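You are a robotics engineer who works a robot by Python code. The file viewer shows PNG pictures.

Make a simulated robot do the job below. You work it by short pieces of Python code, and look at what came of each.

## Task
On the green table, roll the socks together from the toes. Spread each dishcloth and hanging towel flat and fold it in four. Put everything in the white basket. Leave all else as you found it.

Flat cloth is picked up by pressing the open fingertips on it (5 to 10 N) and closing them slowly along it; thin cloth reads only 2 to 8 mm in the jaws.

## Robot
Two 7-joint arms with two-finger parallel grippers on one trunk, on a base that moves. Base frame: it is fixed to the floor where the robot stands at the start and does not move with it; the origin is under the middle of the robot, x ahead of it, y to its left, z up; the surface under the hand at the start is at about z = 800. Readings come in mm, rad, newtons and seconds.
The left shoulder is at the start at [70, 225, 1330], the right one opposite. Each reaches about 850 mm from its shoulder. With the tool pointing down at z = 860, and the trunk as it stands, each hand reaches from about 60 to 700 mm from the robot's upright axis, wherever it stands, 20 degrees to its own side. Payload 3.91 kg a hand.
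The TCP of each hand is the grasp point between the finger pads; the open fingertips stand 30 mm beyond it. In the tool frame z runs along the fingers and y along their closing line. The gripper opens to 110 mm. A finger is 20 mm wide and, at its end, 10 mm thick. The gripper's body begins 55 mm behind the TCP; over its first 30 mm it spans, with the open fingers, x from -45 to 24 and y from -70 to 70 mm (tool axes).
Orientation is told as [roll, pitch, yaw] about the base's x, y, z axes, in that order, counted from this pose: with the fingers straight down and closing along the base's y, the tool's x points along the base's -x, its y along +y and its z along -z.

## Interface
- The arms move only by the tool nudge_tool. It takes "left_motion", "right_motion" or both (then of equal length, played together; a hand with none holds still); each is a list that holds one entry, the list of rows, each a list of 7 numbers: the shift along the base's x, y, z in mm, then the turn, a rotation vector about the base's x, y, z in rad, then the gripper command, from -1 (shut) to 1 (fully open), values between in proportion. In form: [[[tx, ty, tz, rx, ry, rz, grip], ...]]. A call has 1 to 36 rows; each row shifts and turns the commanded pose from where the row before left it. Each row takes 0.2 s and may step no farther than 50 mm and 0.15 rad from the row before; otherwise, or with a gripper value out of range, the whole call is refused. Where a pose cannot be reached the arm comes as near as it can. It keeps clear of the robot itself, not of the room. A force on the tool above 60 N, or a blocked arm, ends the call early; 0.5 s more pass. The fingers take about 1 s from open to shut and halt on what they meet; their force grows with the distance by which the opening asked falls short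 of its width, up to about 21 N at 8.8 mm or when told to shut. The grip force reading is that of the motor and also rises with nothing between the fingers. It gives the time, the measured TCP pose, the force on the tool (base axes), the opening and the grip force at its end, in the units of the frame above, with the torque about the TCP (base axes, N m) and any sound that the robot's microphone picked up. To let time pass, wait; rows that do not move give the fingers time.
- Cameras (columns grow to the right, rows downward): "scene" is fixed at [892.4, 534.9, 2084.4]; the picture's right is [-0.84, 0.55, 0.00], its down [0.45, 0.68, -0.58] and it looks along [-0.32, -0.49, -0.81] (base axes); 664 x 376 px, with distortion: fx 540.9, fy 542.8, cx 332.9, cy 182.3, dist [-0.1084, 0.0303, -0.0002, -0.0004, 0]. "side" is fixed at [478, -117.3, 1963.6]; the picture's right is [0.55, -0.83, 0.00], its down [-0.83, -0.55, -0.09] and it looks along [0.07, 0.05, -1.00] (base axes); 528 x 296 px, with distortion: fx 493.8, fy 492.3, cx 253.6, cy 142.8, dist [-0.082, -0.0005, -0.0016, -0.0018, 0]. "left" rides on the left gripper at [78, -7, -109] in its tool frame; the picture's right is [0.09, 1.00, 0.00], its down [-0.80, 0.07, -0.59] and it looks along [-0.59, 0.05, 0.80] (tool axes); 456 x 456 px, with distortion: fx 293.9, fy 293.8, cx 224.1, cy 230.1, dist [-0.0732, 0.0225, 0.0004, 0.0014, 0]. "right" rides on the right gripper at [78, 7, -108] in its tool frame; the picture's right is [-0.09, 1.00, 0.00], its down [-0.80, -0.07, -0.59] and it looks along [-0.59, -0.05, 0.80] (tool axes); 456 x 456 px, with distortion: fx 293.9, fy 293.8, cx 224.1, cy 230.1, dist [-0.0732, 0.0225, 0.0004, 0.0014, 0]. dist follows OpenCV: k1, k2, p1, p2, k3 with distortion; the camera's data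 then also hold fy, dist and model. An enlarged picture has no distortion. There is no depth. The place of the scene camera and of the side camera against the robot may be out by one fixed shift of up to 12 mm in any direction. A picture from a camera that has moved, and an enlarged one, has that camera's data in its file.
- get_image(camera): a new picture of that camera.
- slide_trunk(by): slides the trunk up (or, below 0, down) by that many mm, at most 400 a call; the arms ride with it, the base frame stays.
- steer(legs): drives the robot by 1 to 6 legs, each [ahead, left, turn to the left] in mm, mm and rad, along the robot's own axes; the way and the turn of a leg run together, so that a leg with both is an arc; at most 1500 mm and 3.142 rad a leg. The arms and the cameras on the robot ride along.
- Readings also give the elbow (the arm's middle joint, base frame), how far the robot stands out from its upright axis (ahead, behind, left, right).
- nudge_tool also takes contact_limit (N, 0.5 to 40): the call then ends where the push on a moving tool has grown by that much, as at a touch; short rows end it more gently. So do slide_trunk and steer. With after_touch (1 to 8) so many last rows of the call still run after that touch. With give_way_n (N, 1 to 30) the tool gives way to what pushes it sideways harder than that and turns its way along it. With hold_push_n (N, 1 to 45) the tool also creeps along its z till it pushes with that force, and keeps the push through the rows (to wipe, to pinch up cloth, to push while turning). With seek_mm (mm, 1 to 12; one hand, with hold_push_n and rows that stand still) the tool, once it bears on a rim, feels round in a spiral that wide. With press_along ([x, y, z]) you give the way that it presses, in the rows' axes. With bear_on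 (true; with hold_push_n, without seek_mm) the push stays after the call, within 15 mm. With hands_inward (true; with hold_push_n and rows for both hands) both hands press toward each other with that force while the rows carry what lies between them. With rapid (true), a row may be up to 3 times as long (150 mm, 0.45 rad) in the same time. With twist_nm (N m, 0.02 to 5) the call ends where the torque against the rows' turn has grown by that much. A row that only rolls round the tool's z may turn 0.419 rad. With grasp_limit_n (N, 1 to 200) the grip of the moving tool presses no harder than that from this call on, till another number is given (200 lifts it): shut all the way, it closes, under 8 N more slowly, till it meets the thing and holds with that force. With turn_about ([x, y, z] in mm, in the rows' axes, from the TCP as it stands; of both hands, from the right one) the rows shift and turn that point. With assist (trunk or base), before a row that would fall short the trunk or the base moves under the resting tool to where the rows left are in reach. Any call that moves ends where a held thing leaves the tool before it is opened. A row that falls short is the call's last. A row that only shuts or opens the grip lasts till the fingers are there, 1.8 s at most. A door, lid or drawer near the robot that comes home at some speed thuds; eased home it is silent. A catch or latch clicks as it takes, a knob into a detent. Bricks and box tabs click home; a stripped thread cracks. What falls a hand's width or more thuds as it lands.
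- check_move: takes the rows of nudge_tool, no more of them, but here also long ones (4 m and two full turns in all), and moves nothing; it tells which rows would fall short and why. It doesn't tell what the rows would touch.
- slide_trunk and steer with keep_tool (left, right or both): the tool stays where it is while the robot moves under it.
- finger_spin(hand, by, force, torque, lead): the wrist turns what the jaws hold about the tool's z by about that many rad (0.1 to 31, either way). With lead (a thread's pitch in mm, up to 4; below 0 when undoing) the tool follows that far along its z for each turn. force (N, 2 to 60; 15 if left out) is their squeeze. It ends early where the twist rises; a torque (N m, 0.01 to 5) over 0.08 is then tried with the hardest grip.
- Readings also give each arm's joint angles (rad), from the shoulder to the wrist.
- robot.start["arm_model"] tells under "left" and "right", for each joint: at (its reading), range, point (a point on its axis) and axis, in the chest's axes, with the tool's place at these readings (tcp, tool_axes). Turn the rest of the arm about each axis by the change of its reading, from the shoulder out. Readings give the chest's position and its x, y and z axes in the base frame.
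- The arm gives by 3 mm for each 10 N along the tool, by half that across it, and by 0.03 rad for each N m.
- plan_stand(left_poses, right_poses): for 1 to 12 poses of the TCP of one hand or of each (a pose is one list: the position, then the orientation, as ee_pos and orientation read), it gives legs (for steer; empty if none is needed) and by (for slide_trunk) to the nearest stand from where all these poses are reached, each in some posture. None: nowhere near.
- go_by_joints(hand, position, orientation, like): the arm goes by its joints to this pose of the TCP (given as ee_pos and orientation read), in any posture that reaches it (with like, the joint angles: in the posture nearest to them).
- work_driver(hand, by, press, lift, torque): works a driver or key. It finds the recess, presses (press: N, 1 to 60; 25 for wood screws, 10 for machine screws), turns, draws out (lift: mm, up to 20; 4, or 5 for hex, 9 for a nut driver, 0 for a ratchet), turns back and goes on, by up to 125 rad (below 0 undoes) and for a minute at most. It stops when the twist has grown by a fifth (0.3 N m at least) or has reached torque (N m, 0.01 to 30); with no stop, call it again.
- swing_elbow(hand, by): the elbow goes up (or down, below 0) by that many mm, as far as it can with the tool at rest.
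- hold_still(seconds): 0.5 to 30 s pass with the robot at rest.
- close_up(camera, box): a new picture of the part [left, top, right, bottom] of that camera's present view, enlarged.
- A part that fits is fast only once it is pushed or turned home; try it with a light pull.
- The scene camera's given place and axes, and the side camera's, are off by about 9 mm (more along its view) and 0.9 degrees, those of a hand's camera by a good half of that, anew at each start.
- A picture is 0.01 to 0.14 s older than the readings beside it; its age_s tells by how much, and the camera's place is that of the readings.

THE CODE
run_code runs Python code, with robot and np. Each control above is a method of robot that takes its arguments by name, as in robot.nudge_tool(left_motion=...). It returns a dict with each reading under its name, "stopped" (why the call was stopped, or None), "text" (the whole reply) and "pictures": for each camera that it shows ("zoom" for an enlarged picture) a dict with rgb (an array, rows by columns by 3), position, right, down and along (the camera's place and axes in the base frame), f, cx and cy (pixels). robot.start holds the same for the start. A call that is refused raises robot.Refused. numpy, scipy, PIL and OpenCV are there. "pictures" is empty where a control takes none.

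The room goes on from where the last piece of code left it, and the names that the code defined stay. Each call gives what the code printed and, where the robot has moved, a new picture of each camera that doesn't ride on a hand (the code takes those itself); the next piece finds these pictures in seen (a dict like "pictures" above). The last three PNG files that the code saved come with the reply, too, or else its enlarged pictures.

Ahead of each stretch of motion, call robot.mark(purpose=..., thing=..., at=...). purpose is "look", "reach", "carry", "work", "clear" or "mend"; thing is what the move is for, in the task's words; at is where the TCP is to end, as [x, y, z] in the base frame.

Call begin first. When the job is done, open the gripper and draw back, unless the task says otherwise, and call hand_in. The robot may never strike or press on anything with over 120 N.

Request:
begin()

```text
The code runs in /workdir/runs/start0.
t: 0.0
left_ee_pos: [494.6, 133.3, 1285.5]
left_orientation: [0.002, 0.0, 0.002]
left_ft_force: [0.0, 0.0, 0.0]
left_moment: [0.0, 0.0, 0.0]
left_opening: 109.9
left_grasp_force: 0.0
left_joint angles: [2.532, 0.347, -2.244, 1.611, -1.304, 0.867, 2.639]
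left_elbow: [245.0, 313.0, 1559.0]
right_ee_pos: [396.0, -201.1, 1338.6]
right_orientation: [0.002, 0.002, 0.002]
right_ft_force: [0.0, 0.0, 0.0]
right_moment: [0.0, 0.0, 0.0]
right_opening: 109.9
right_grasp_force: 0.1
right_joint angles: [-0.253, 2.553, 0.824, 1.932, -1.433, 0.983, 2.562]
right_elbow: [148.0, -379.0, 1577.0]
trunk travel left (down, up): [-825.0, 115.0]
robot x, y, heading: [1.0, 0.7, -0.002]
stands out: [550.0, 260.0, 390.0, 460.0]
chest position: [4.7, -0.5, 1330.2]
chest axes: [[1.0, 0.0, -0.0036], [0.0, 1.0, 0.0004], [0.0036, -0.0004, 1.0]]
at 0 s; pictures: scene, side
```

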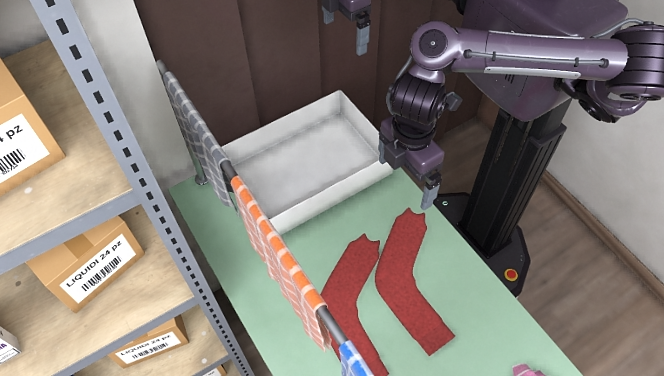

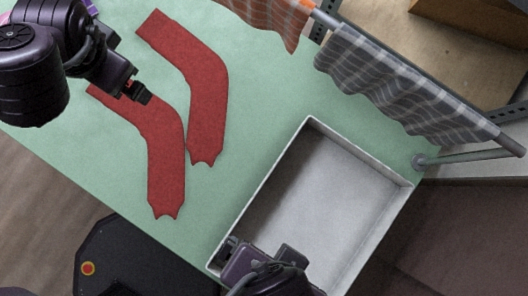

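```python
import numpy as np, cv2
from PIL import Image
print(robot.start.keys())
print({k:(v if k!='rgb' else v.shape) for k,v in robot.start['pictures']['scene'].items()})
def save(p,name,scale=1):
    im=Image.fromarray(p['rgb'] if isinstance(p,dict) else p)
    if scale!=1: im=im.resize((int(im.width*scale),int(im.height*scale)),Image.LANCZOS)
    im.save(name)
L0=robot.get_image(camera='left')['pictures']['left']
R0=robot.get_image(camera='right')['pictures']['right']
print({k:(v if k!='rgb' else v.shape) for k,v in L0.items()})
save(L0,'l.png',2);save(R0,'r.png',2)
save(robot.start['pictures']['scene'],'s.png',2)
print(robot.start['arm_model'])
```

```text
dict_keys(['stopped', 'text', 't', 'left_ee_pos', 'left_orientation', 'left_ft_force', 'left_moment', 'left_opening', 'left_grasp_force', 'left_joint angles', 'left_elbow', 'right_ee_pos', 'right_orientation', 'right_ft_force', 'right_moment', 'right_opening', 'right_grasp_force', 'right_joint angles', 'right_elbow', 'trunk travel left (down, up)', 'robot x, y, heading', 'stands out', 'chest position', 'chest axes', 'pictures', 'arm_model'])
{'position': array([ 892.4,  534.9, 2084.4]), 'right': array([-0.8356,  0.5493,  0.    ]), 'down': array([ 0.4471,  0.6802, -0.5808]), 'along': array([-0.319 , -0.4854, -0.814 ]), 'f': 540.9, 'cx': 332.9, 'cy': 182.3, 'fy': 542.8, 'dist': array([-0.1084,  0.0303, -0.0002, -0.0004,  0.    ]), 'model': 'radial', 'age_s': 0.125, 'rgb': (376, 664, 3)}
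{'position': array([ 417.6,  126.3, 1393.9]), 'right': array([-8.98e-02,  9.96e-01,  9.00e-04]), 'down': array([0.8019, 0.0718, 0.5932]), 'along': array([ 0.5907,  0.0539, -0.8051]), 'f': 293.9, 'cx': 224.1, 'cy': 230.1, 'fy': 293.8, 'dist': array([-0.0732,  0.0225,  0.0004,  0.0014,  0.    ]), 'model': 'radial', 'age_s': 0.122, 'rgb': (456, 456, 3)}
{'left': {'at': [2.53177, 0.34819, -2.24519, 1.61024, -1.30394, 0.86743, 2.63859], 'range': [[-1.15192, 2.96706], [-0.40143, 2.56563], [-2.56563, 2.56563], [0.03491, 2.51327], [-1.46608, 1.46608], [-2.00713, 2.00713], [-3.00197, 3.00197]], 'point': [[65.2, 155.5, 0.4], [65.2, 225.5, 0.3], [113.4, 256.2, 69.9], [239.2, 313.3, 229.3], [433.8, 106.6, 197.1], [484.2, 134.2, 148.9], [484.5, 134.3, 93.9]], 'axis': [[0.0, -1.0, 0.0004], [-0.8218, 0.0002, 0.5698], [-0.5356, -0.3415, -0.7723], [0.5205, 0.5867, -0.6204], [-0.5614, -0.3122, -0.7664], [-0.4833, 0.8755, -0.0026], [-0.0063, -0.0004, 1.0]], 'slides': [False, False, False, False, False, False, False], 'tcp': [485.4, 134.3, -41.1], 'tool_axes': [[-1.0, -0.0014, -0.0063], [-0.0014, 1.0, 0.0004], [0.0063, 0.0004, -1.0]]}, 'right': {'at': [-0.25342, 2.55342, 0.82449, 1.93173, -1.43292, 0.98262, 2.56267], 'range': [[-1.15192, 2.96706], [-0.40143, 2.56563], [-2.56563, 2.56563], [0.03491, 2.51327], [-1.46608, 1.46608], [-2.00713, 2.00713], [-3.00197, 3.00197]], 'point': [[65.2, -154.5, 0.5], [65.2, -224.5, 0.5], [83.8, -274.4, 73.1], [142.1, -378.6, 246.9], [332.9, -166.0, 242.9], [385.4, -200.1, 201.6], [385.7, -200.1, 146.6]], 'axis': [[0.0, -1.0, 0.0004], [-0.969, 0.0001, 0.2472], [0.2057, -0.5545, 0.8063], [-0.6182, 0.5651, 0.5463], [0.4604, -0.3031, 0.8344], [0.5461, 0.8377, 0.003], [0.0053, 0.0001, -1.0]], 'slides': [False, False, False, False, False, False, False], 'tcp': [386.4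, -200.1, 11.6], 'tool_axes': [[-1.0, -0.0012, -0.0053], [-0.0012, 1.0, 0.0001], [0.0053, 0.0001, -1.0]]}}
at 0 s; pictures: l.png, r.png, s.png
```

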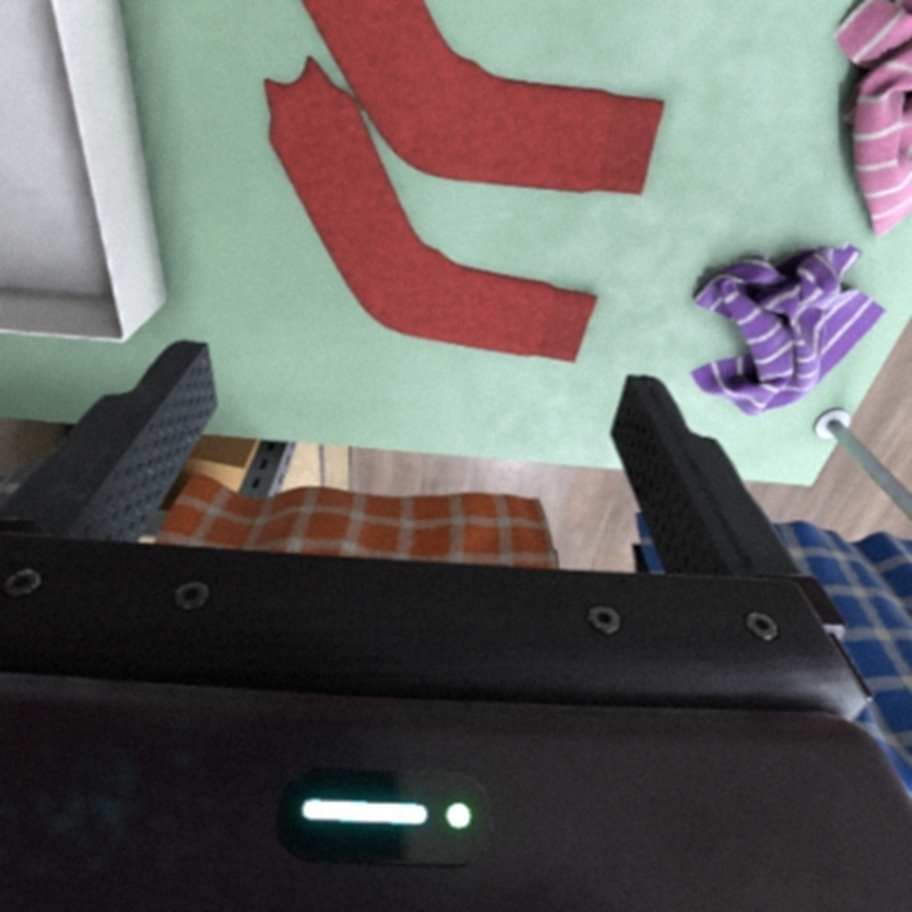

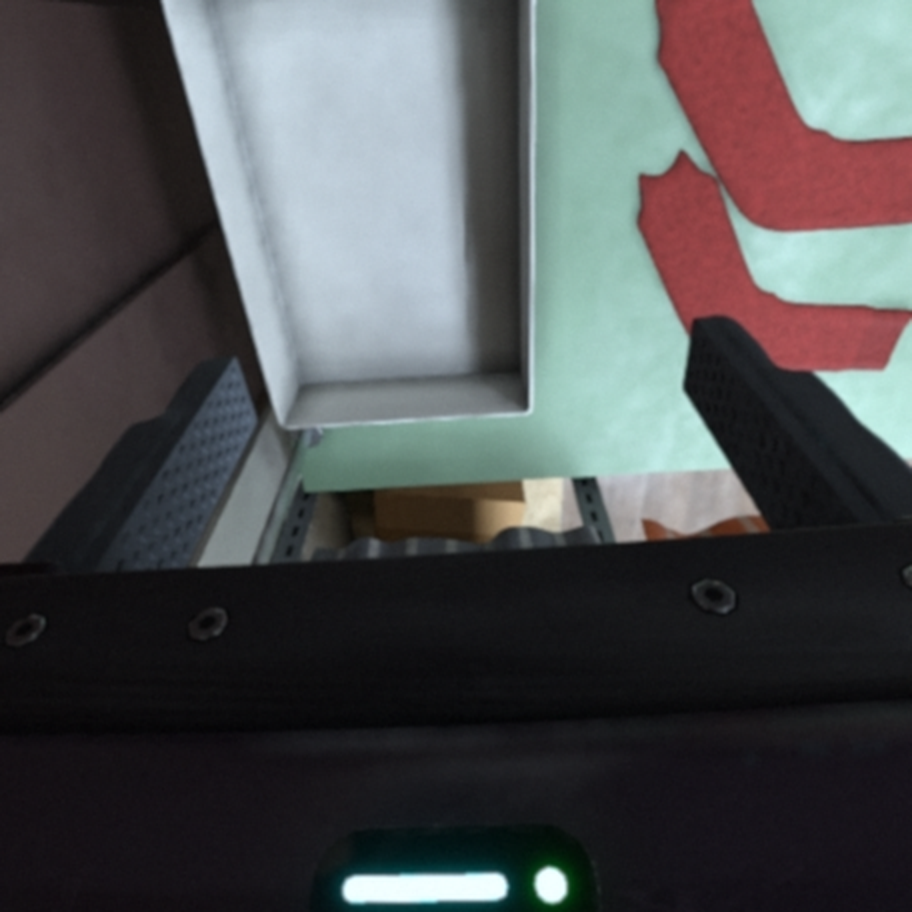

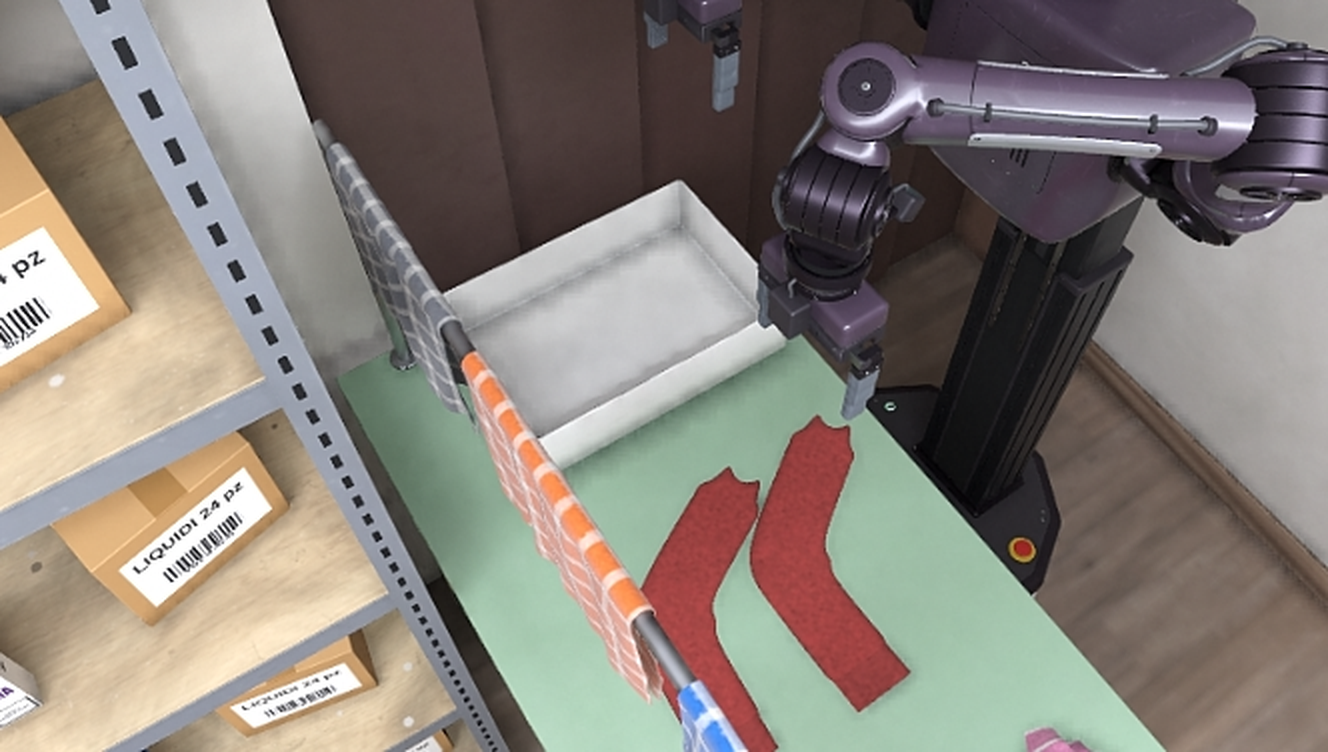

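```python
open('/workdir/runs/start0/h.py','w').write('''
import numpy as np, cv2
from PIL import Image
def save(p,name,scale=1):
    im=Image.fromarray(p['rgb'] if isinstance(p,dict) else p)
    if scale!=1: im=im.resize((int(im.width*scale),int(im.height*scale)),Image.LANCZOS)
    im.save(name)
def KD(p):
    K=np.array([[p['f'],0,p['cx']],[0,p.get('fy',p['f']),p['cy']],[0,0,1.]])
    D=np.array(p.get('dist',[0,0,0,0,0]),float)
    return K,D
def RM(p):
    return np.array([p['right'],p['down'],p['along']],float)
def proj(p,P):
    P=np.asarray(P,float); sh=P.shape[:-1]
    Q=(P.reshape(-1,3)-p['position'])@RM(p).T
    K,D=KD(p)
    z=Q[:,2]; x=Q[:,0]/z; y=Q[:,1]/z; r2=x*x+y*y
    k=1+D[0]*r2+D[1]*r2*r2+D[4]*r2**3
    xd=x*k+2*D[2]*x*y+D[3]*(r2+2*x*x); yd=y*k+D[2]*(r2+2*y*y)+2*D[3]*x*y
    uv=np.stack([K[0,0]*xd+K[0,2],K[1,1]*yd+K[1,2]],1)
    uv[(z<=0)|(r2>2.2)]=-1e4
    return uv.reshape(*sh,2)
def ray(p,uv):
    K,D=KD(p)
    n=cv2.undistortPoints(np.array(uv,float).reshape(-1,1,2),K,D).reshape(-1,2)
    d=np.c_[n,np.ones(len(n))]@RM(p)
    return d/np.linalg.norm(d,axis=1,keepdims=True)
def back(p,uv,z=800,axis=2):
    d=ray(p,uv); t=(z-p['position'][axis])/d[:,axis]
    r=p['position']+d*t[:,None]
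    return r[0] if np.ndim(uv)==1 else r
def tri(*pairs):
    A=np.zeros((3,3));b=np.zeros(3)
    for p,uv in pairs:
        d=ray(p,uv)[0];M=np.eye(3)-np.outer(d,d);A+=M;b+=M@p['position']
    X=np.linalg.solve(A,b)
    err=[round(float(np.linalg.norm(np.cross(X-p['position'],ray(p,uv)[0]))),1) for p,uv in pairs]
    return X.round(1),err
def ortho(p,x0=200,x1=950,y0=-550,y1=850,z=800,s=1.0,grid=50):
    # picture up = +x, picture left = +y
    xs=x1-np.arange(int((x1-x0)*s))/s; ys=y1-np.arange(int((y1-y0)*s))/s
    X,Y=np.meshgrid(xs,ys,indexing='ij')
    uv=proj(p,np.stack([X,Y,np.full_like(X,z)],-1)).astype(np.float32)
    im=cv2.remap(np.ascontiguousarray(p['rgb']),uv[...,0],uv[...,1],cv2.INTER_CUBIC,borderMode=cv2.BORDER_CONSTANT)
    if grid:
        ov=im.copy()
        for x in range(int(np.ceil(x0/grid))*grid,int(x1)+1,grid):
            r=int(round((x1-x)*s)); cv2.line(ov,(0,r),(im.shape[1],r),(255,255,0) if x%100==0 else (255,255,255),1)
        for y in range(int(np.ceil(y0/grid))*grid,int(y1)+1,grid):
            c=int(round((y1-y)*s)); cv2.line(ov,(c,0),(c,im.shape[0]),(255,255,0) if y%100==0 else (255,255,255),1)
        im=cv2.addWeighted(ov,0.3,im,0.7,0)
        for x in range(int(np.ceil(x0/grid))*grid,int(x1)+1,grid):
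            r=int(round((x1-x)*s)); cv2.putText(im,str(x),(2,r+4),0,0.4,(0,0,255),1,cv2.LINE_AA)
        for y in range(int(np.ceil(y0/grid))*grid,int(y1)+1,grid):
            c=int(round((y1-y)*s)); cv2.putText(im,str(y),(c-12,12),0,0.4,(0,0,255),1,cv2.LINE_AA)
    return im
''')
exec(open('/workdir/runs/start0/h.py').read())
S0=robot.start['pictures']['scene'];D0=robot.start['pictures']['side']
save(ortho(S0),'a.png');save(ortho(D0),'b.png');save(ortho(L0),'c.png')
```

```text
at 0 s; pictures: a.png, b.png, c.png
```

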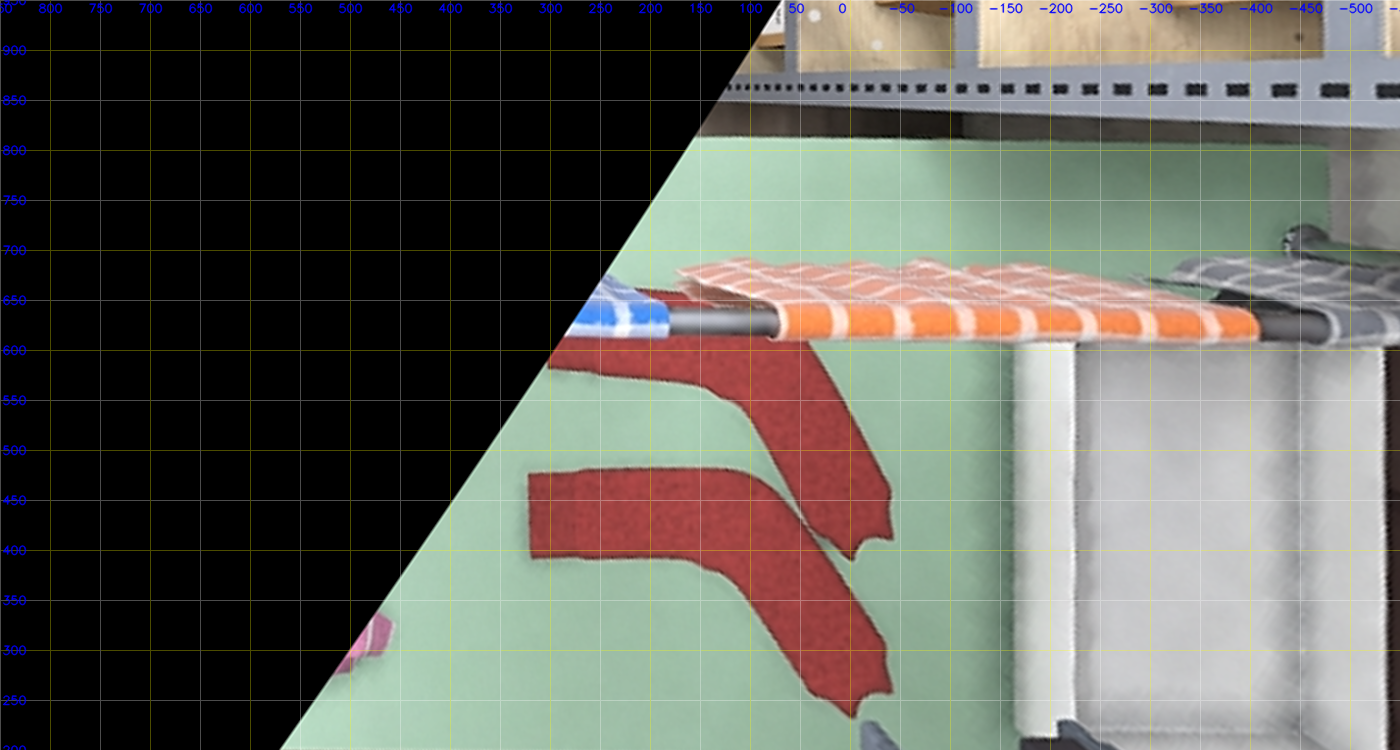

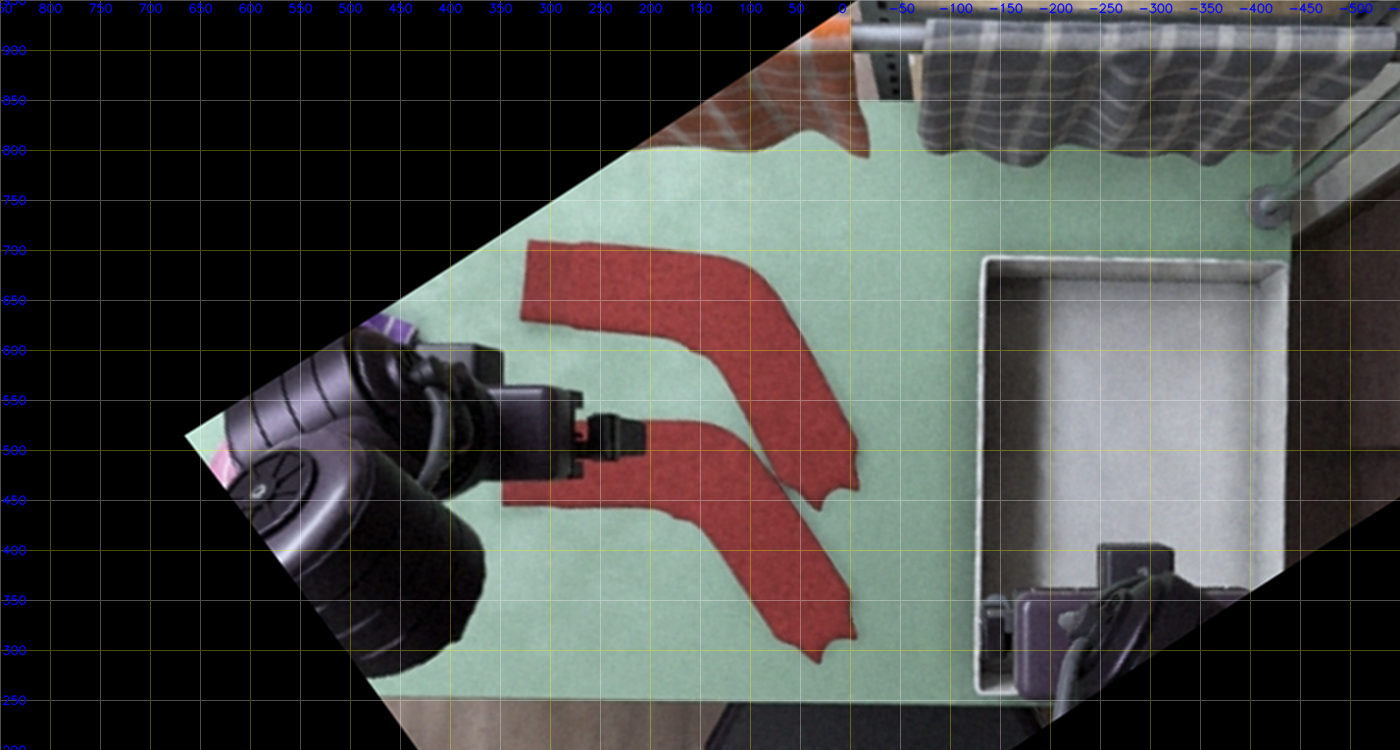

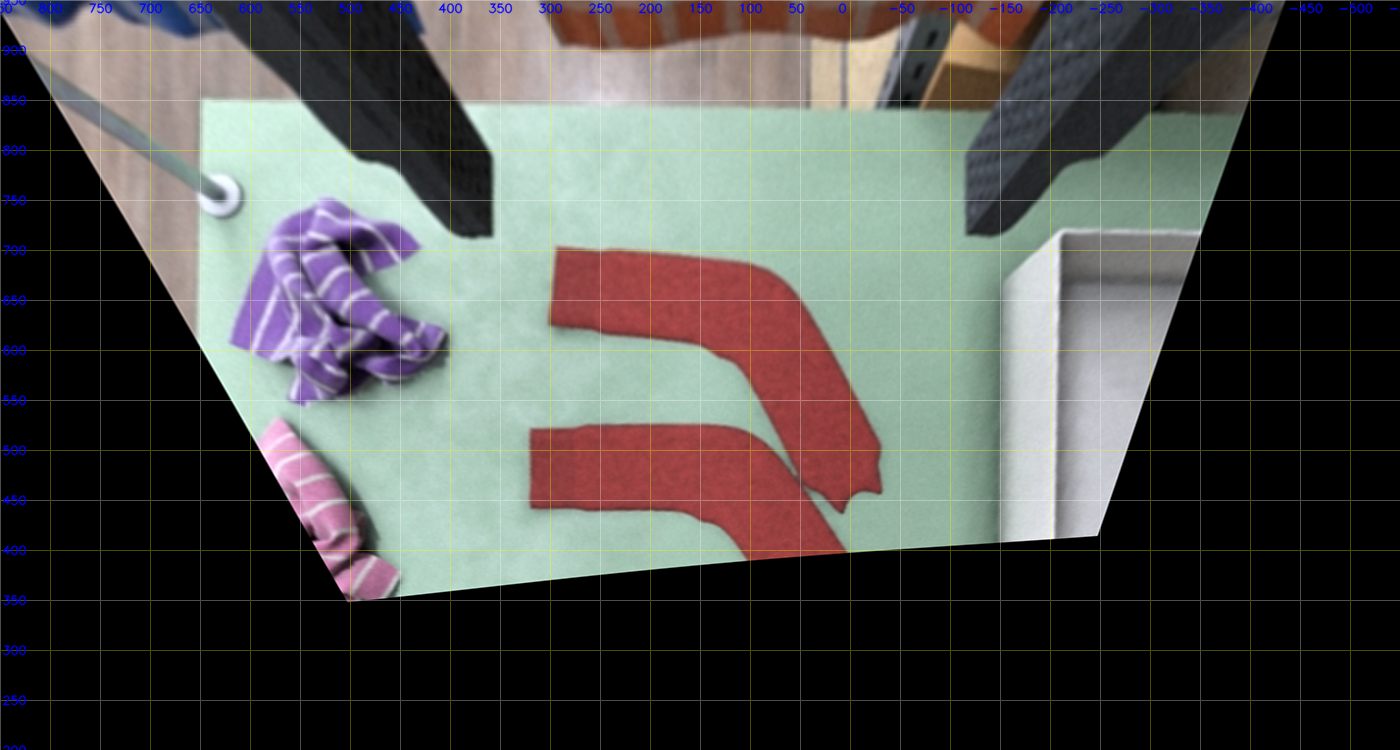

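```python
def cu(cam,box):
    r=robot.close_up(camera=cam,box=box)
    return r['pictures']['zoom']
z1=cu('scene',[130,40,390,376])
print({k:(v if k!='rgb' else v.shape) for k,v in z1.items()})
z2=cu('left',[300,0,456,260])
z3=cu('side',[200,0,528,200])
save(z1,'a.png');save(z2,'b.png');save(z3,'c.png')
```

```text
{'position': array([ 892.4,  534.9, 2084.4]), 'right': array([-0.8356,  0.5493,  0.    ]), 'down': array([ 0.4471,  0.6802, -0.5808]), 'along': array([-0.319 , -0.4854, -0.814 ]), 'f': 593.1, 'cx': 398.6, 'cy': 158.8, 'age_s': 0.125, 'rgb': (377, 664, 3)}
at 0 s; pictures: a.png, b.png, c.png
```

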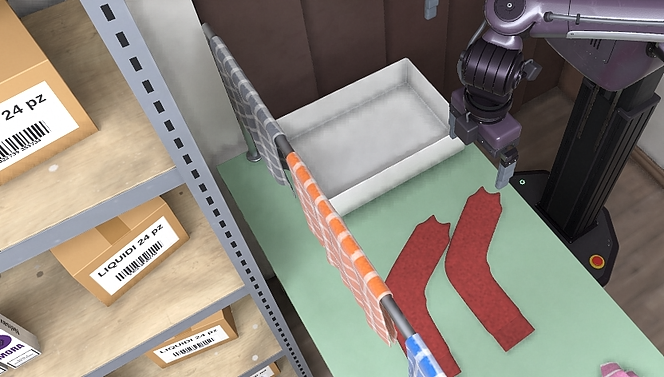

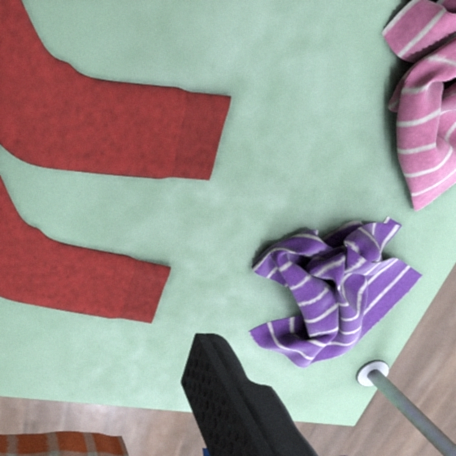

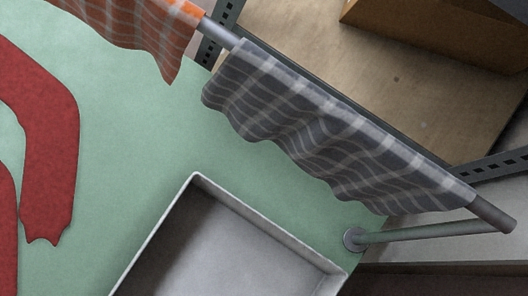

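```python
open('/workdir/runs/start0/h2.py','w').write('''
def hi(cam,n=3,box=None):
    W,H={'scene':(664,376),'side':(528,296),'left':(456,456),'right':(456,456)}[cam]
    if box is None: box=[0,0,W,H]
    w=W/n;h=H/n
    nx=max(1,int(np.ceil((box[2]-box[0])/(w*0.92)-0.087)));ny=max(1,int(np.ceil((box[3]-box[1])/(h*0.92)-0.087)))
    xs=np.linspace(box[0],max(box[0],box[2]-w),nx);ys=np.linspace(box[1],max(box[1],box[3]-h),ny)
    T=[]
    for y in ys:
        for x in xs:
            x=min(x,W-w);y=min(y,H-h)
            T.append(robot.close_up(camera=cam,box=[int(x),int(y),int(min(W,x+w)),int(min(H,y+h))])['pictures']['zoom'])
    f=float(np.median([t['f'] for t in T]))
    u0=min(-t['cx']/t['f'] for t in T);u1=max((t['rgb'].shape[1]-t['cx'])/t['f'] for t in T)
    v0=min(-t['cy']/t['f'] for t in T);v1=max((t['rgb'].shape[0]-t['cy'])/t['f'] for t in T)
    Wn=int((u1-u0)*f);Hn=int((v1-v0)*f);cx=-u0*f;cy=-v0*f
    acc=np.zeros((Hn,Wn,3),np.float32);ws=np.zeros((Hn,Wn),np.float32)
    for t in T:
        s=f/t['f'];M=np.array([[s,0,cx-s*t['cx']],[0,s,cy-s*t['cy']]])
        hh,ww=t['rgb'].shape[:2]
        wt=np.minimum.outer(np.minimum(np.arange(hh)+1,hh-np.arange(hh)),np.minimum(np.arange(ww)+1,ww-np.arange(ww))).astype(np.float32)
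        wi=cv2.warpAffine(wt,M,(Wn,Hn))
        acc+=cv2.warpAffine(t['rgb'].astype(np.float32),M,(Wn,Hn),borderMode=cv2.BORDER_REPLICATE)*wi[...,None];ws+=wi
    o={k:T[0][k] for k in ('position','right','down','along')}
    o.update(f=f,cx=cx,cy=cy,rgb=(acc/np.maximum(ws,1e-6)[...,None]).clip(0,255).astype(np.uint8),cam=cam)
    return o
''')
exec(open('/workdir/runs/start0/h2.py').read())
import time
t=time.time()
HS0=hi('scene',3,[150,0,600,376]);HD0=hi('side',3);HL0=hi('left',3,[0,0,456,290]);HR0=hi('right',3,[0,0,456,290])
print(time.time()-t,[p['rgb'].shape for p in (HS0,HD0,HL0,HR0)])
save(HS0,'a.png');save(HD0,'b.png');save(HL0,'c.png')
```

```text
17.866532802581787 [(1135, 1364, 3), (898, 1596, 3), (867, 1359, 3), (867, 1359, 3)]
at 0 s; pictures: a.png, b.png, c.png
```

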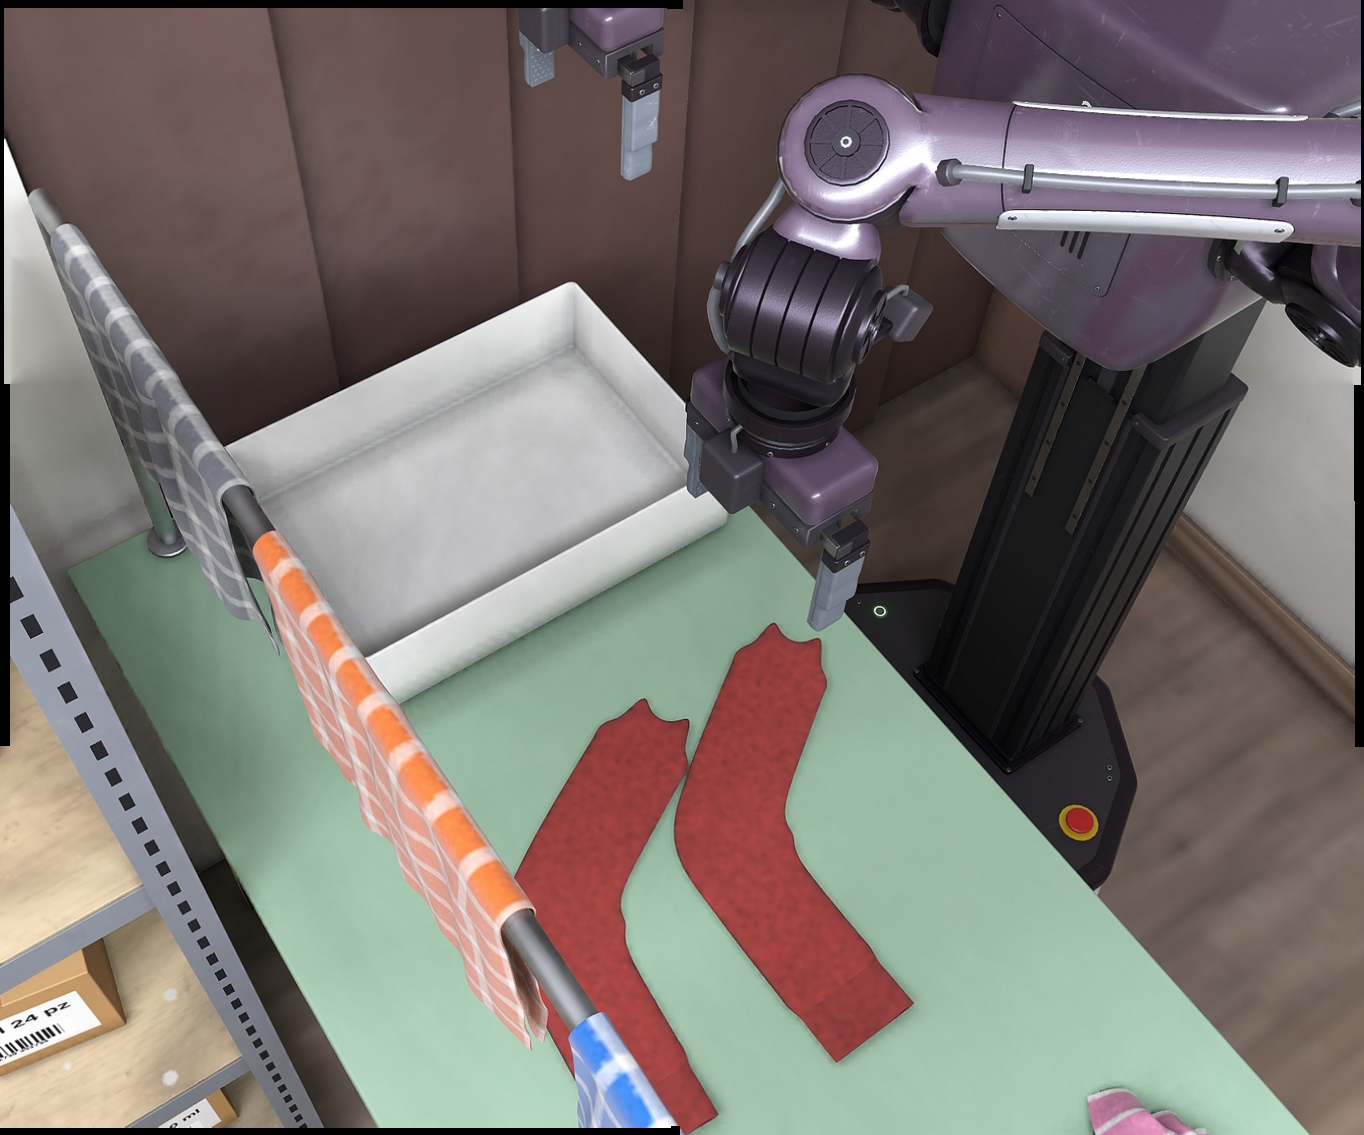

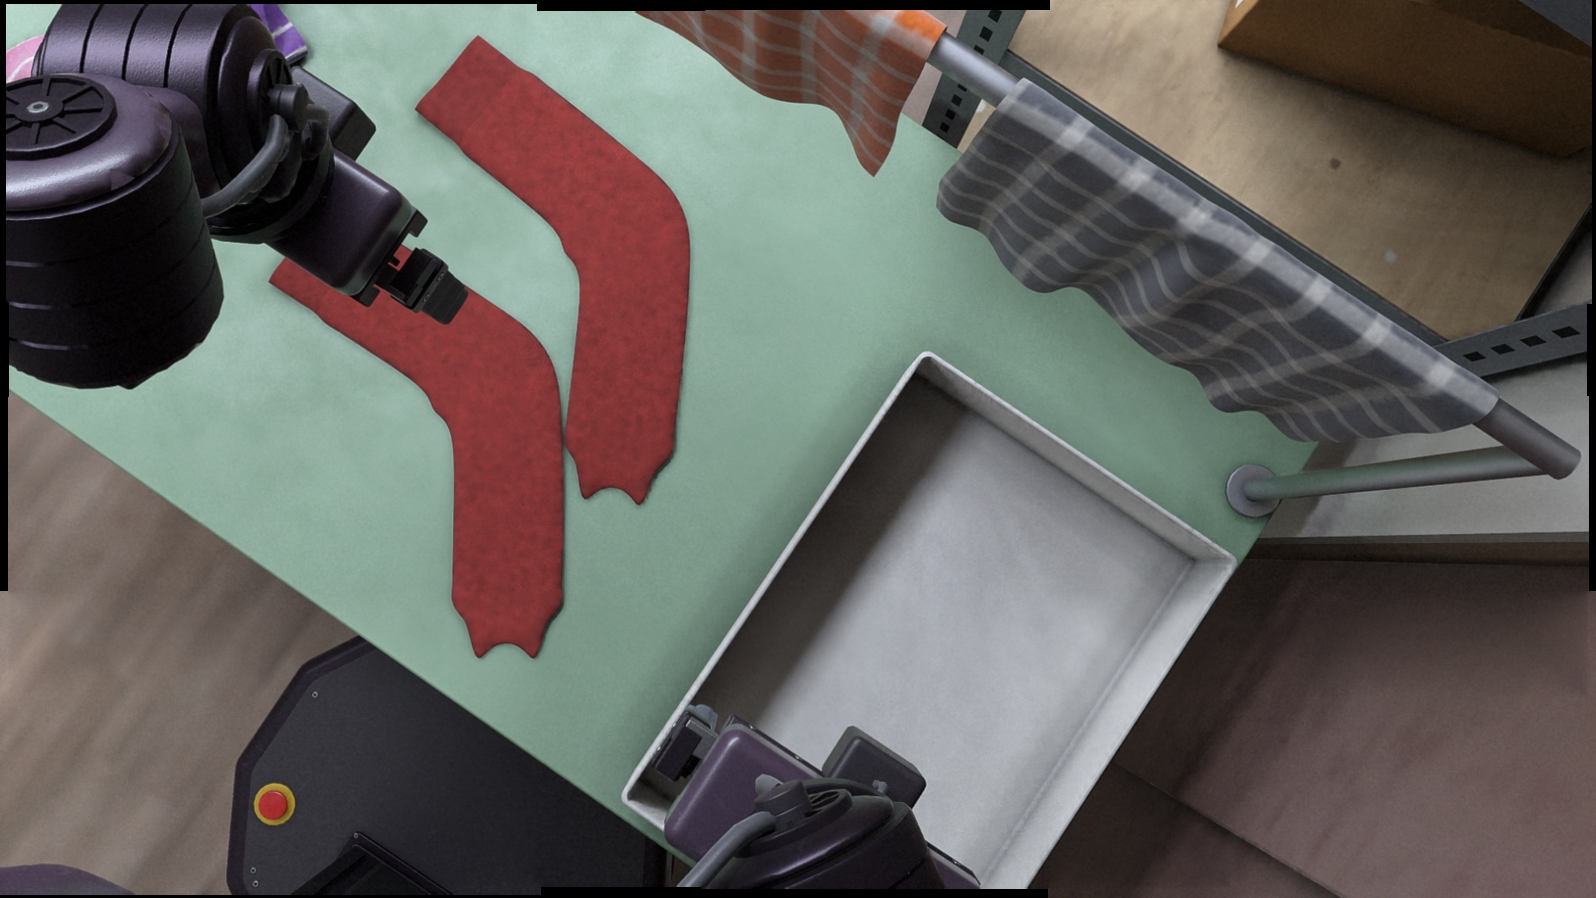

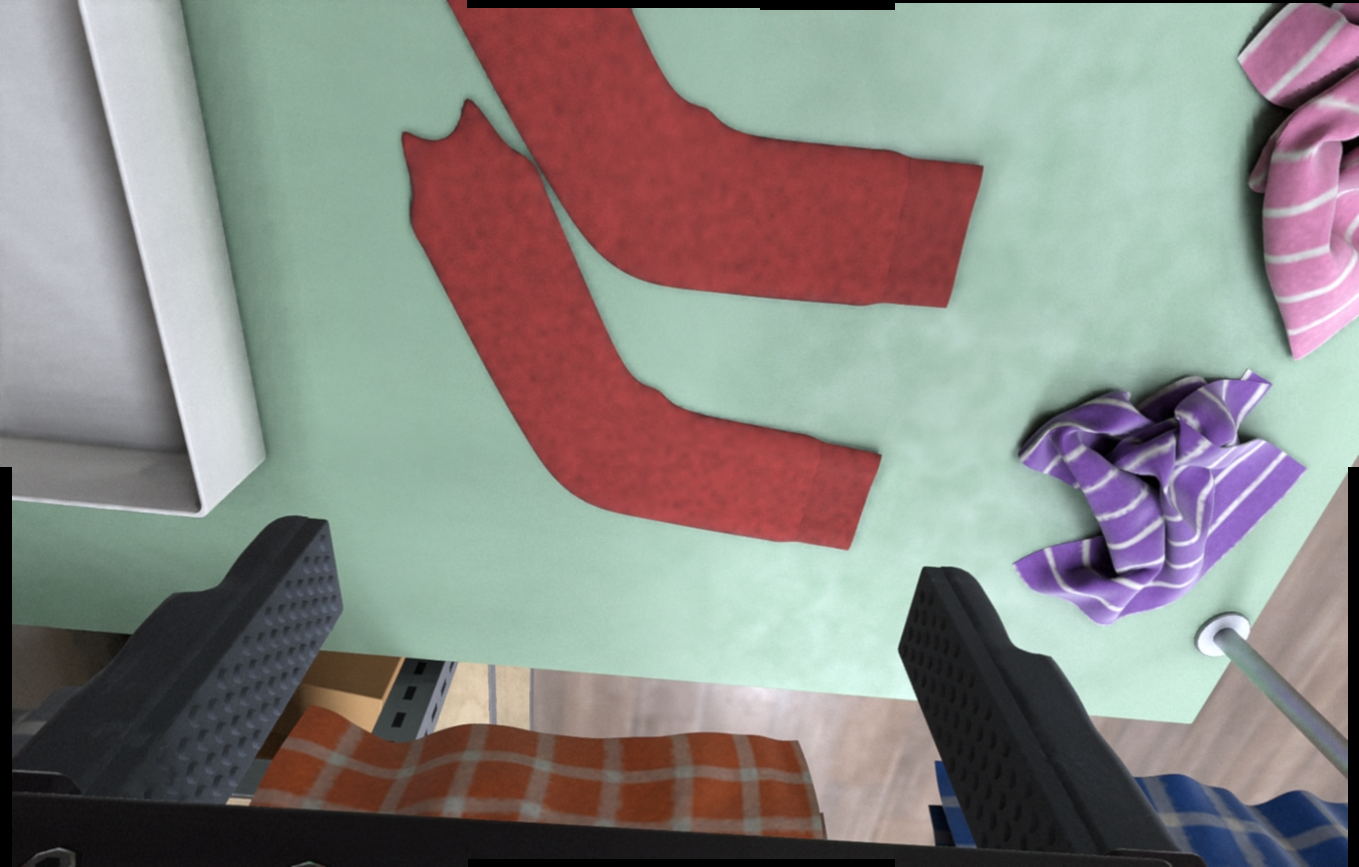

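```python
save(HR0,'a.png')
z=cu('left',[330,230,456,420]);save(z,'b.png',2)
```

```text
at 0 s; pictures: a.png, b.png
```

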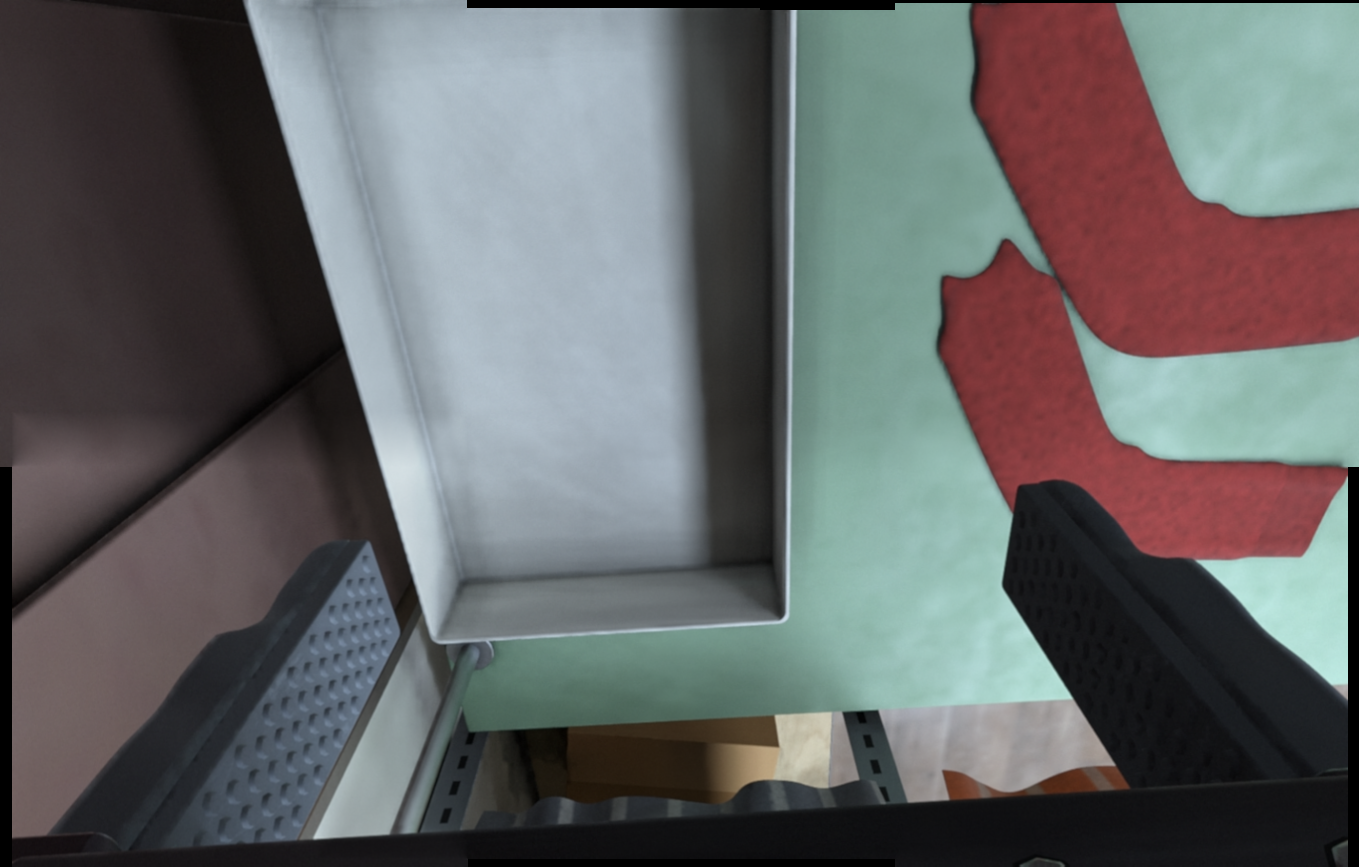

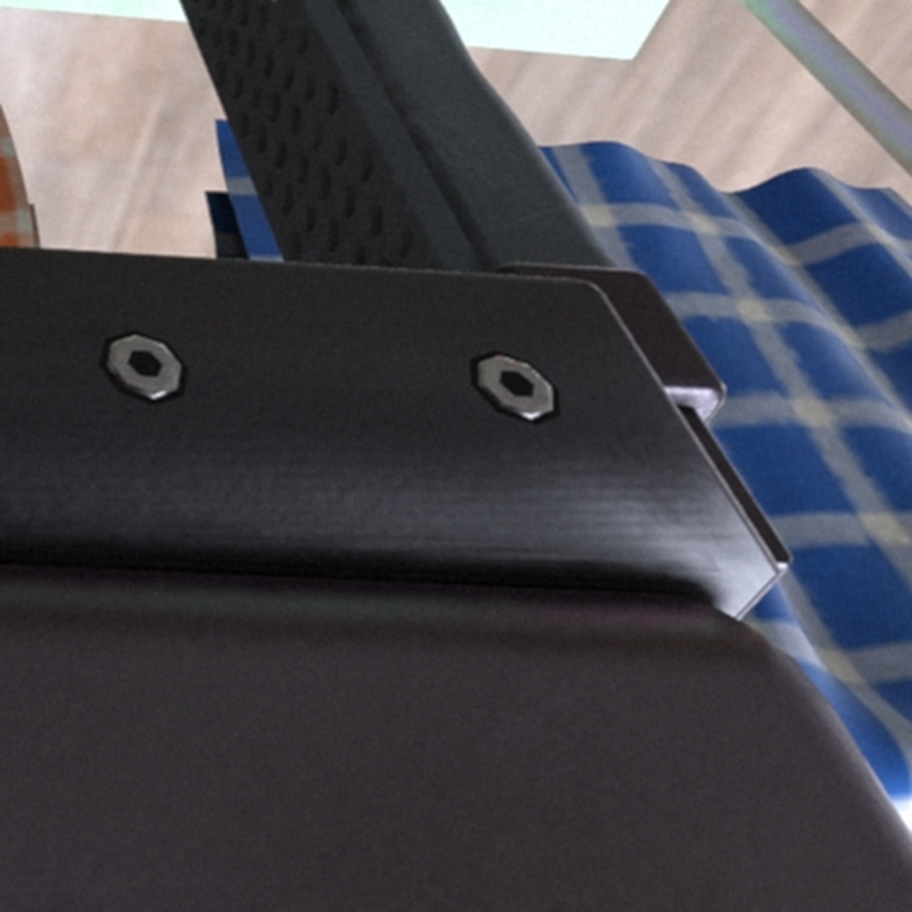

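```python
open('/workdir/runs/start0/h3.py','w').write('''
from scipy.spatial.transform import Rotation as Rot
from scipy.optimize import least_squares
CAMS=['scene','side','left','right']
def fixp(p,cam=None,cor=None):
    cam=cam or p['cam']; c=(cor or COR)[cam]
    if p.get('fixed'): p=p['raw']
    R=RM(p); 
    U,_,Vt=np.linalg.svd(R);R=U@Vt
    R2=Rot.from_rotvec(c[:3]).as_matrix()@R
    q=dict(p);q.update(position=np.array(p['position'])+R.T@c[3:6],right=R2[0],down=R2[1],along=R2[2],cam=cam,fixed=True,raw=p)
    return q
R_DOWN=np.array([[-1,0,0],[0,1,0],[0,0,-1.]])
def toolR(o): return Rot.from_euler('xyz',o).as_matrix()@R_DOWN
def ori(R): return Rot.from_matrix(R@R_DOWN.T).as_euler('xyz')
def bundle(OBS,KNOWN,ONZ,init=None,verbose=True):
    names=sorted({n for p,d in OBS for n in d if n not in KNOWN})
    X0=[]
    for n in names:
        prs=[(p,d[n]) for p,d in OBS if n in d]
        X0.append(back(prs[0][0],np.array(prs[0][1],float),ONZ[n][0]) if n in ONZ else tri(*prs)[0])
    sig={'scene':(0.011,9),'side':(0.011,9),'left':(0.006,3.5),'right':(0.006,3.5)}
    def un(v):
        cor={c:v[6*i:6*i+6] for i,c in enumerate(CAMS)}
        return cor,dict(zip(names,v[24:].reshape(-1,3)))
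    def res(v,rep=False):
        cor,P=un(v);r=[]
        for c in CAMS: r+=list(cor[c][:3]/sig[c][0])+list(cor[c][3:]/sig[c][1])
        for k,(p,d) in enumerate(OBS):
            q=fixp(p,cor=cor);ns=list(d)
            uv=proj(q,np.array([KNOWN[n][0] if n in KNOWN else P[n] for n in ns]))
            for n,u in zip(ns,uv):
                s=KNOWN[n][1] if n in KNOWN else 1.5
                e=(u-d[n]);r+=list(e/s)
                if rep and np.abs(e).max()>2.5: print('  resid',k,p['cam'],n,e.round(1))
        for n in names:
            if n in ONZ: r.append((P[n][2]-ONZ[n][0])/ONZ[n][1])
        return np.array(r)
    v0=np.r_[np.zeros(24),np.ravel(X0)]
    s=least_squares(res,v0,x_scale=np.r_[np.tile([.01]*3+[10]*3,4),np.full(len(X0)*3,10)],loss='soft_l1')
    res(s.x,verbose);cor,P=un(s.x)
    if verbose:
        for c in CAMS: print(c,np.degrees(cor[c][:3]).round(2),cor[c][3:].round(1))
        for n in names: print(n,P[n].round(1))
    return cor,P
''')
exec(open('/workdir/runs/start0/h3.py').read())
st=robot.start
def tp(st,h,v): return np.array(st[h+'_ee_pos'])+toolR(st[h+'_orientation'])@np.array(v,float)
KNOWN={'Lp':(tp(st,'left',[0,60,30]),5),'Lm':(tp(st,'left',[0,-60,30]),5),'Rp':(tp(st,'right',[0,60,30]),5),'Rm':(tp(st,'right',[0,-60,30]),6)}
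for h,H in (('left','L'),('right','R')):
    for nm,v in (('a',[10,-55,30]),('b',[-10,-55,30]),('c',[10,55,30]),('d',[-10,55,30])):
        KNOWN[H+nm]=(tp(st,h,v),8)
OBS=[(HS0,dict(At1=(773,623),At2=(819,639),Acn=(913,1003),Acf=(837,1062),Bt1=(644,699),Bt2=(688,720),Bcn=(718,1114),postR=(167,543),tFR=(68,569),railR=(36,193),Lp=(823,624),Lm=(695,492),Rp=(635,174),Rm=(539,80))),
(HD0,dict(At1=(535,657),At2=(479,657),Acn=(269,281),Bt1=(640,504),Bt2=(585,498),Bcn=(416,109),Bcf=(478,36),postR=(1251,490),bFL=(927,353),bFR=(1234,561),railR=(1570,466),Lm=(454,308))),
(HL0,dict(Bt1=(403,131),Bt2=(468,99),Acn=(983,166),Acf=(947,307),Bcn=(881,455),Bcf=(848,549),bFL=(202,515),La=(327,520),Lb=(342,606),Lc=(924,568),Ld=(899,650))),
(HR0,dict(Bt1=(942,277),Bt2=(1006,239),Bcn=(1347,467),Bcf=(1303,556),bFL=(787,621),bFR=(436,641),tFR=(469,731),Ra=(368,542),Rb=(399,632),Rc=(1018,486),Rd=(1003,585)))]
ONZ={n:(803,6) for n in 'At1 At2 Acn Acf Bt1 Bt2 Bcn Bcf tFR'.split()}
for n in ('La','Lb','Lc','Ld'): print(n,proj(HL0,KNOWN[n][0]))
for n in ('Ra','Rb','Rc','Rd'): print(n,proj(HR0,KNOWN[n][0]))
COR,PTS=bundle(OBS,KNOWN,ONZ)
```

```text
La [371.52299805 511.18971415]
Lb [384.52879696 606.56769374]
Lc [967.86893867 559.56778592]
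Ld [937.98783063 648.27235569]
Ra [367.77550013 566.34032419]
Rb [398.01554436 654.19261166]
Rc [962.06225359 518.85329991]
Rd [949.65689037 613.43064048]
  resid 0 scene Lm [ 5.4 -1.1]
  resid 2 left La [ 2.4 -4.3]
  resid 2 left Lb [3.  4.4]
  resid 2 left Lc [-0.8 -3.7]
  resid 2 left Ld [-2.6  1.9]
  resid 3 right Ra [ 1.6 -3.8]
  resid 3 right Rb [3.4 2.8]
  resid 3 right Rd [-4.1  4.6]
scene [ 1.26  0.61 -0.84] [-5.5  3.9 22.9]
side [ 0.65 -0.33  0.21] [-2.1 -3.   6.5]
left [-0.04 -0.41 -0.  ] [ 6.8 -0.6 -1.1]
right [0.07 0.4  0.  ] [-3.6  3.  12. ]
Acf [518.8 331.8 803.1]
Acn [438.8 329.8 805.4]
At1 [307.4 -18.3 800.9]
At2 [282.6  19.  800. ]
Bcf [699.6 305.  805.3]
Bcn [621.5 311.9 805.5]
Bt1 [454.6 -20.3 800. ]
Bt2 [434.7  19.8 801.7]
bFL [ 667.4 -142.4  900.2]
bFR [ 664.7 -416.7  894.9]
postR [ 738.2 -425.8  796.6]
railR [ 734.9 -429.4 1249.9]
tFR [ 831.9 -449.7  800.7]
at 0 s; pictures: none, as the robot has not moved
```

```python
S,D,L,R=[fixp(p) for p in (HS0,HD0,HL0,HR0)]
print('orange front right corner',tri((D,(873,176)),(R,(943,770)),(L,(311,706))))
print('orange front left',tri((S,(546,1040)),(L,(797,741))),tri((S,(531,1048)),(L,(797,741))),tri((S,(531,1048)),(L,(822,813))),tri((S,(546,1040)),(L,(822,813))))
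print('wall floor',back(S,[(980,358),(880,405),(1180,540),(1360,720)],0))
print('rail pts side',back(D,[(945,30),(1022,80),(1497,398),(1570,466)],1255))
print('rail pts scene',back(S,[(62,228),(232,484),(266,534),(516,905),(585,1017)],1255))
print('basket',back(S,[(574,283)],898),back(D,[(623,797),(927,353),(1234,561)],898))
print('table edge',back(D,[(10,392),(660,838)],800),back(L,[(1192,723),(1345,480)],800),back(L,[(1222,635)],805))
a=ortho(D,200,850,-500,500,803,1.3);b=ortho(S,200,850,-500,500,803,1.3);c=ortho(L,200,850,-300,700,803,1.3)
save(a,'a.png');save(b,'b.png');save(c,'c.png')
```

```text
orange front right corner (array([ 728. ,  -45.6, 1011.6]), [1.1, 0.7, 0.5])
orange front left (array([ 731.4,  243.2, 1008.9]), [0.3, 0.3]) (array([ 740. ,  242.9, 1000.9]), [2.9, 2.9]) (array([ 748.4,  254.6, 1052.9]), [0.5, 0.5]) (array([ 740.1,  254.7, 1059.5]), [2.5, 2.5])
wall floor [[-686.65747999 -582.60950643    0.        ]
 [-477.87263141 -599.54489917    0.        ]
 [-687.74694914 -121.96055767    0.        ]
 [-667.34416744  251.22577581    0.        ]]
rail pts side [[ 746.56419455  -51.52706551 1255.        ]
 [ 746.46051229  -97.61803174 1255.        ]
 [ 741.78008363 -379.61168369 1255.        ]
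 [ 732.99690578 -427.07361848 1255.        ]]
rail pts scene [[ 734.95374076 -378.6553099  1255.        ]
 [ 738.98357822 -100.73728132 1255.        ]
 [ 739.24870204  -53.57503422 1255.        ]
 [ 741.91709279  239.32039751 1255.        ]
 [ 745.35111807  310.21026794 1255.        ]]
basket [[ 268.53549139 -407.25901091  898.        ]] [[ 273.95451621 -136.36467861  898.        ]
 [ 668.1617532  -143.06542651  898.        ]
 [ 664.16413394 -415.75491554  898.        ]]
table edge [[ 248.43994352  454.21403935  800.        ]
 [ 244.60551741 -180.71622579  800.        ]] [[848.57382768 665.07858332 800.        ]
 [610.33261117 670.29927651 800.        ]] [[750.04412874 641.01882752 805.        ]]
at 0 s; pictures: a.png, b.png, c.png
```

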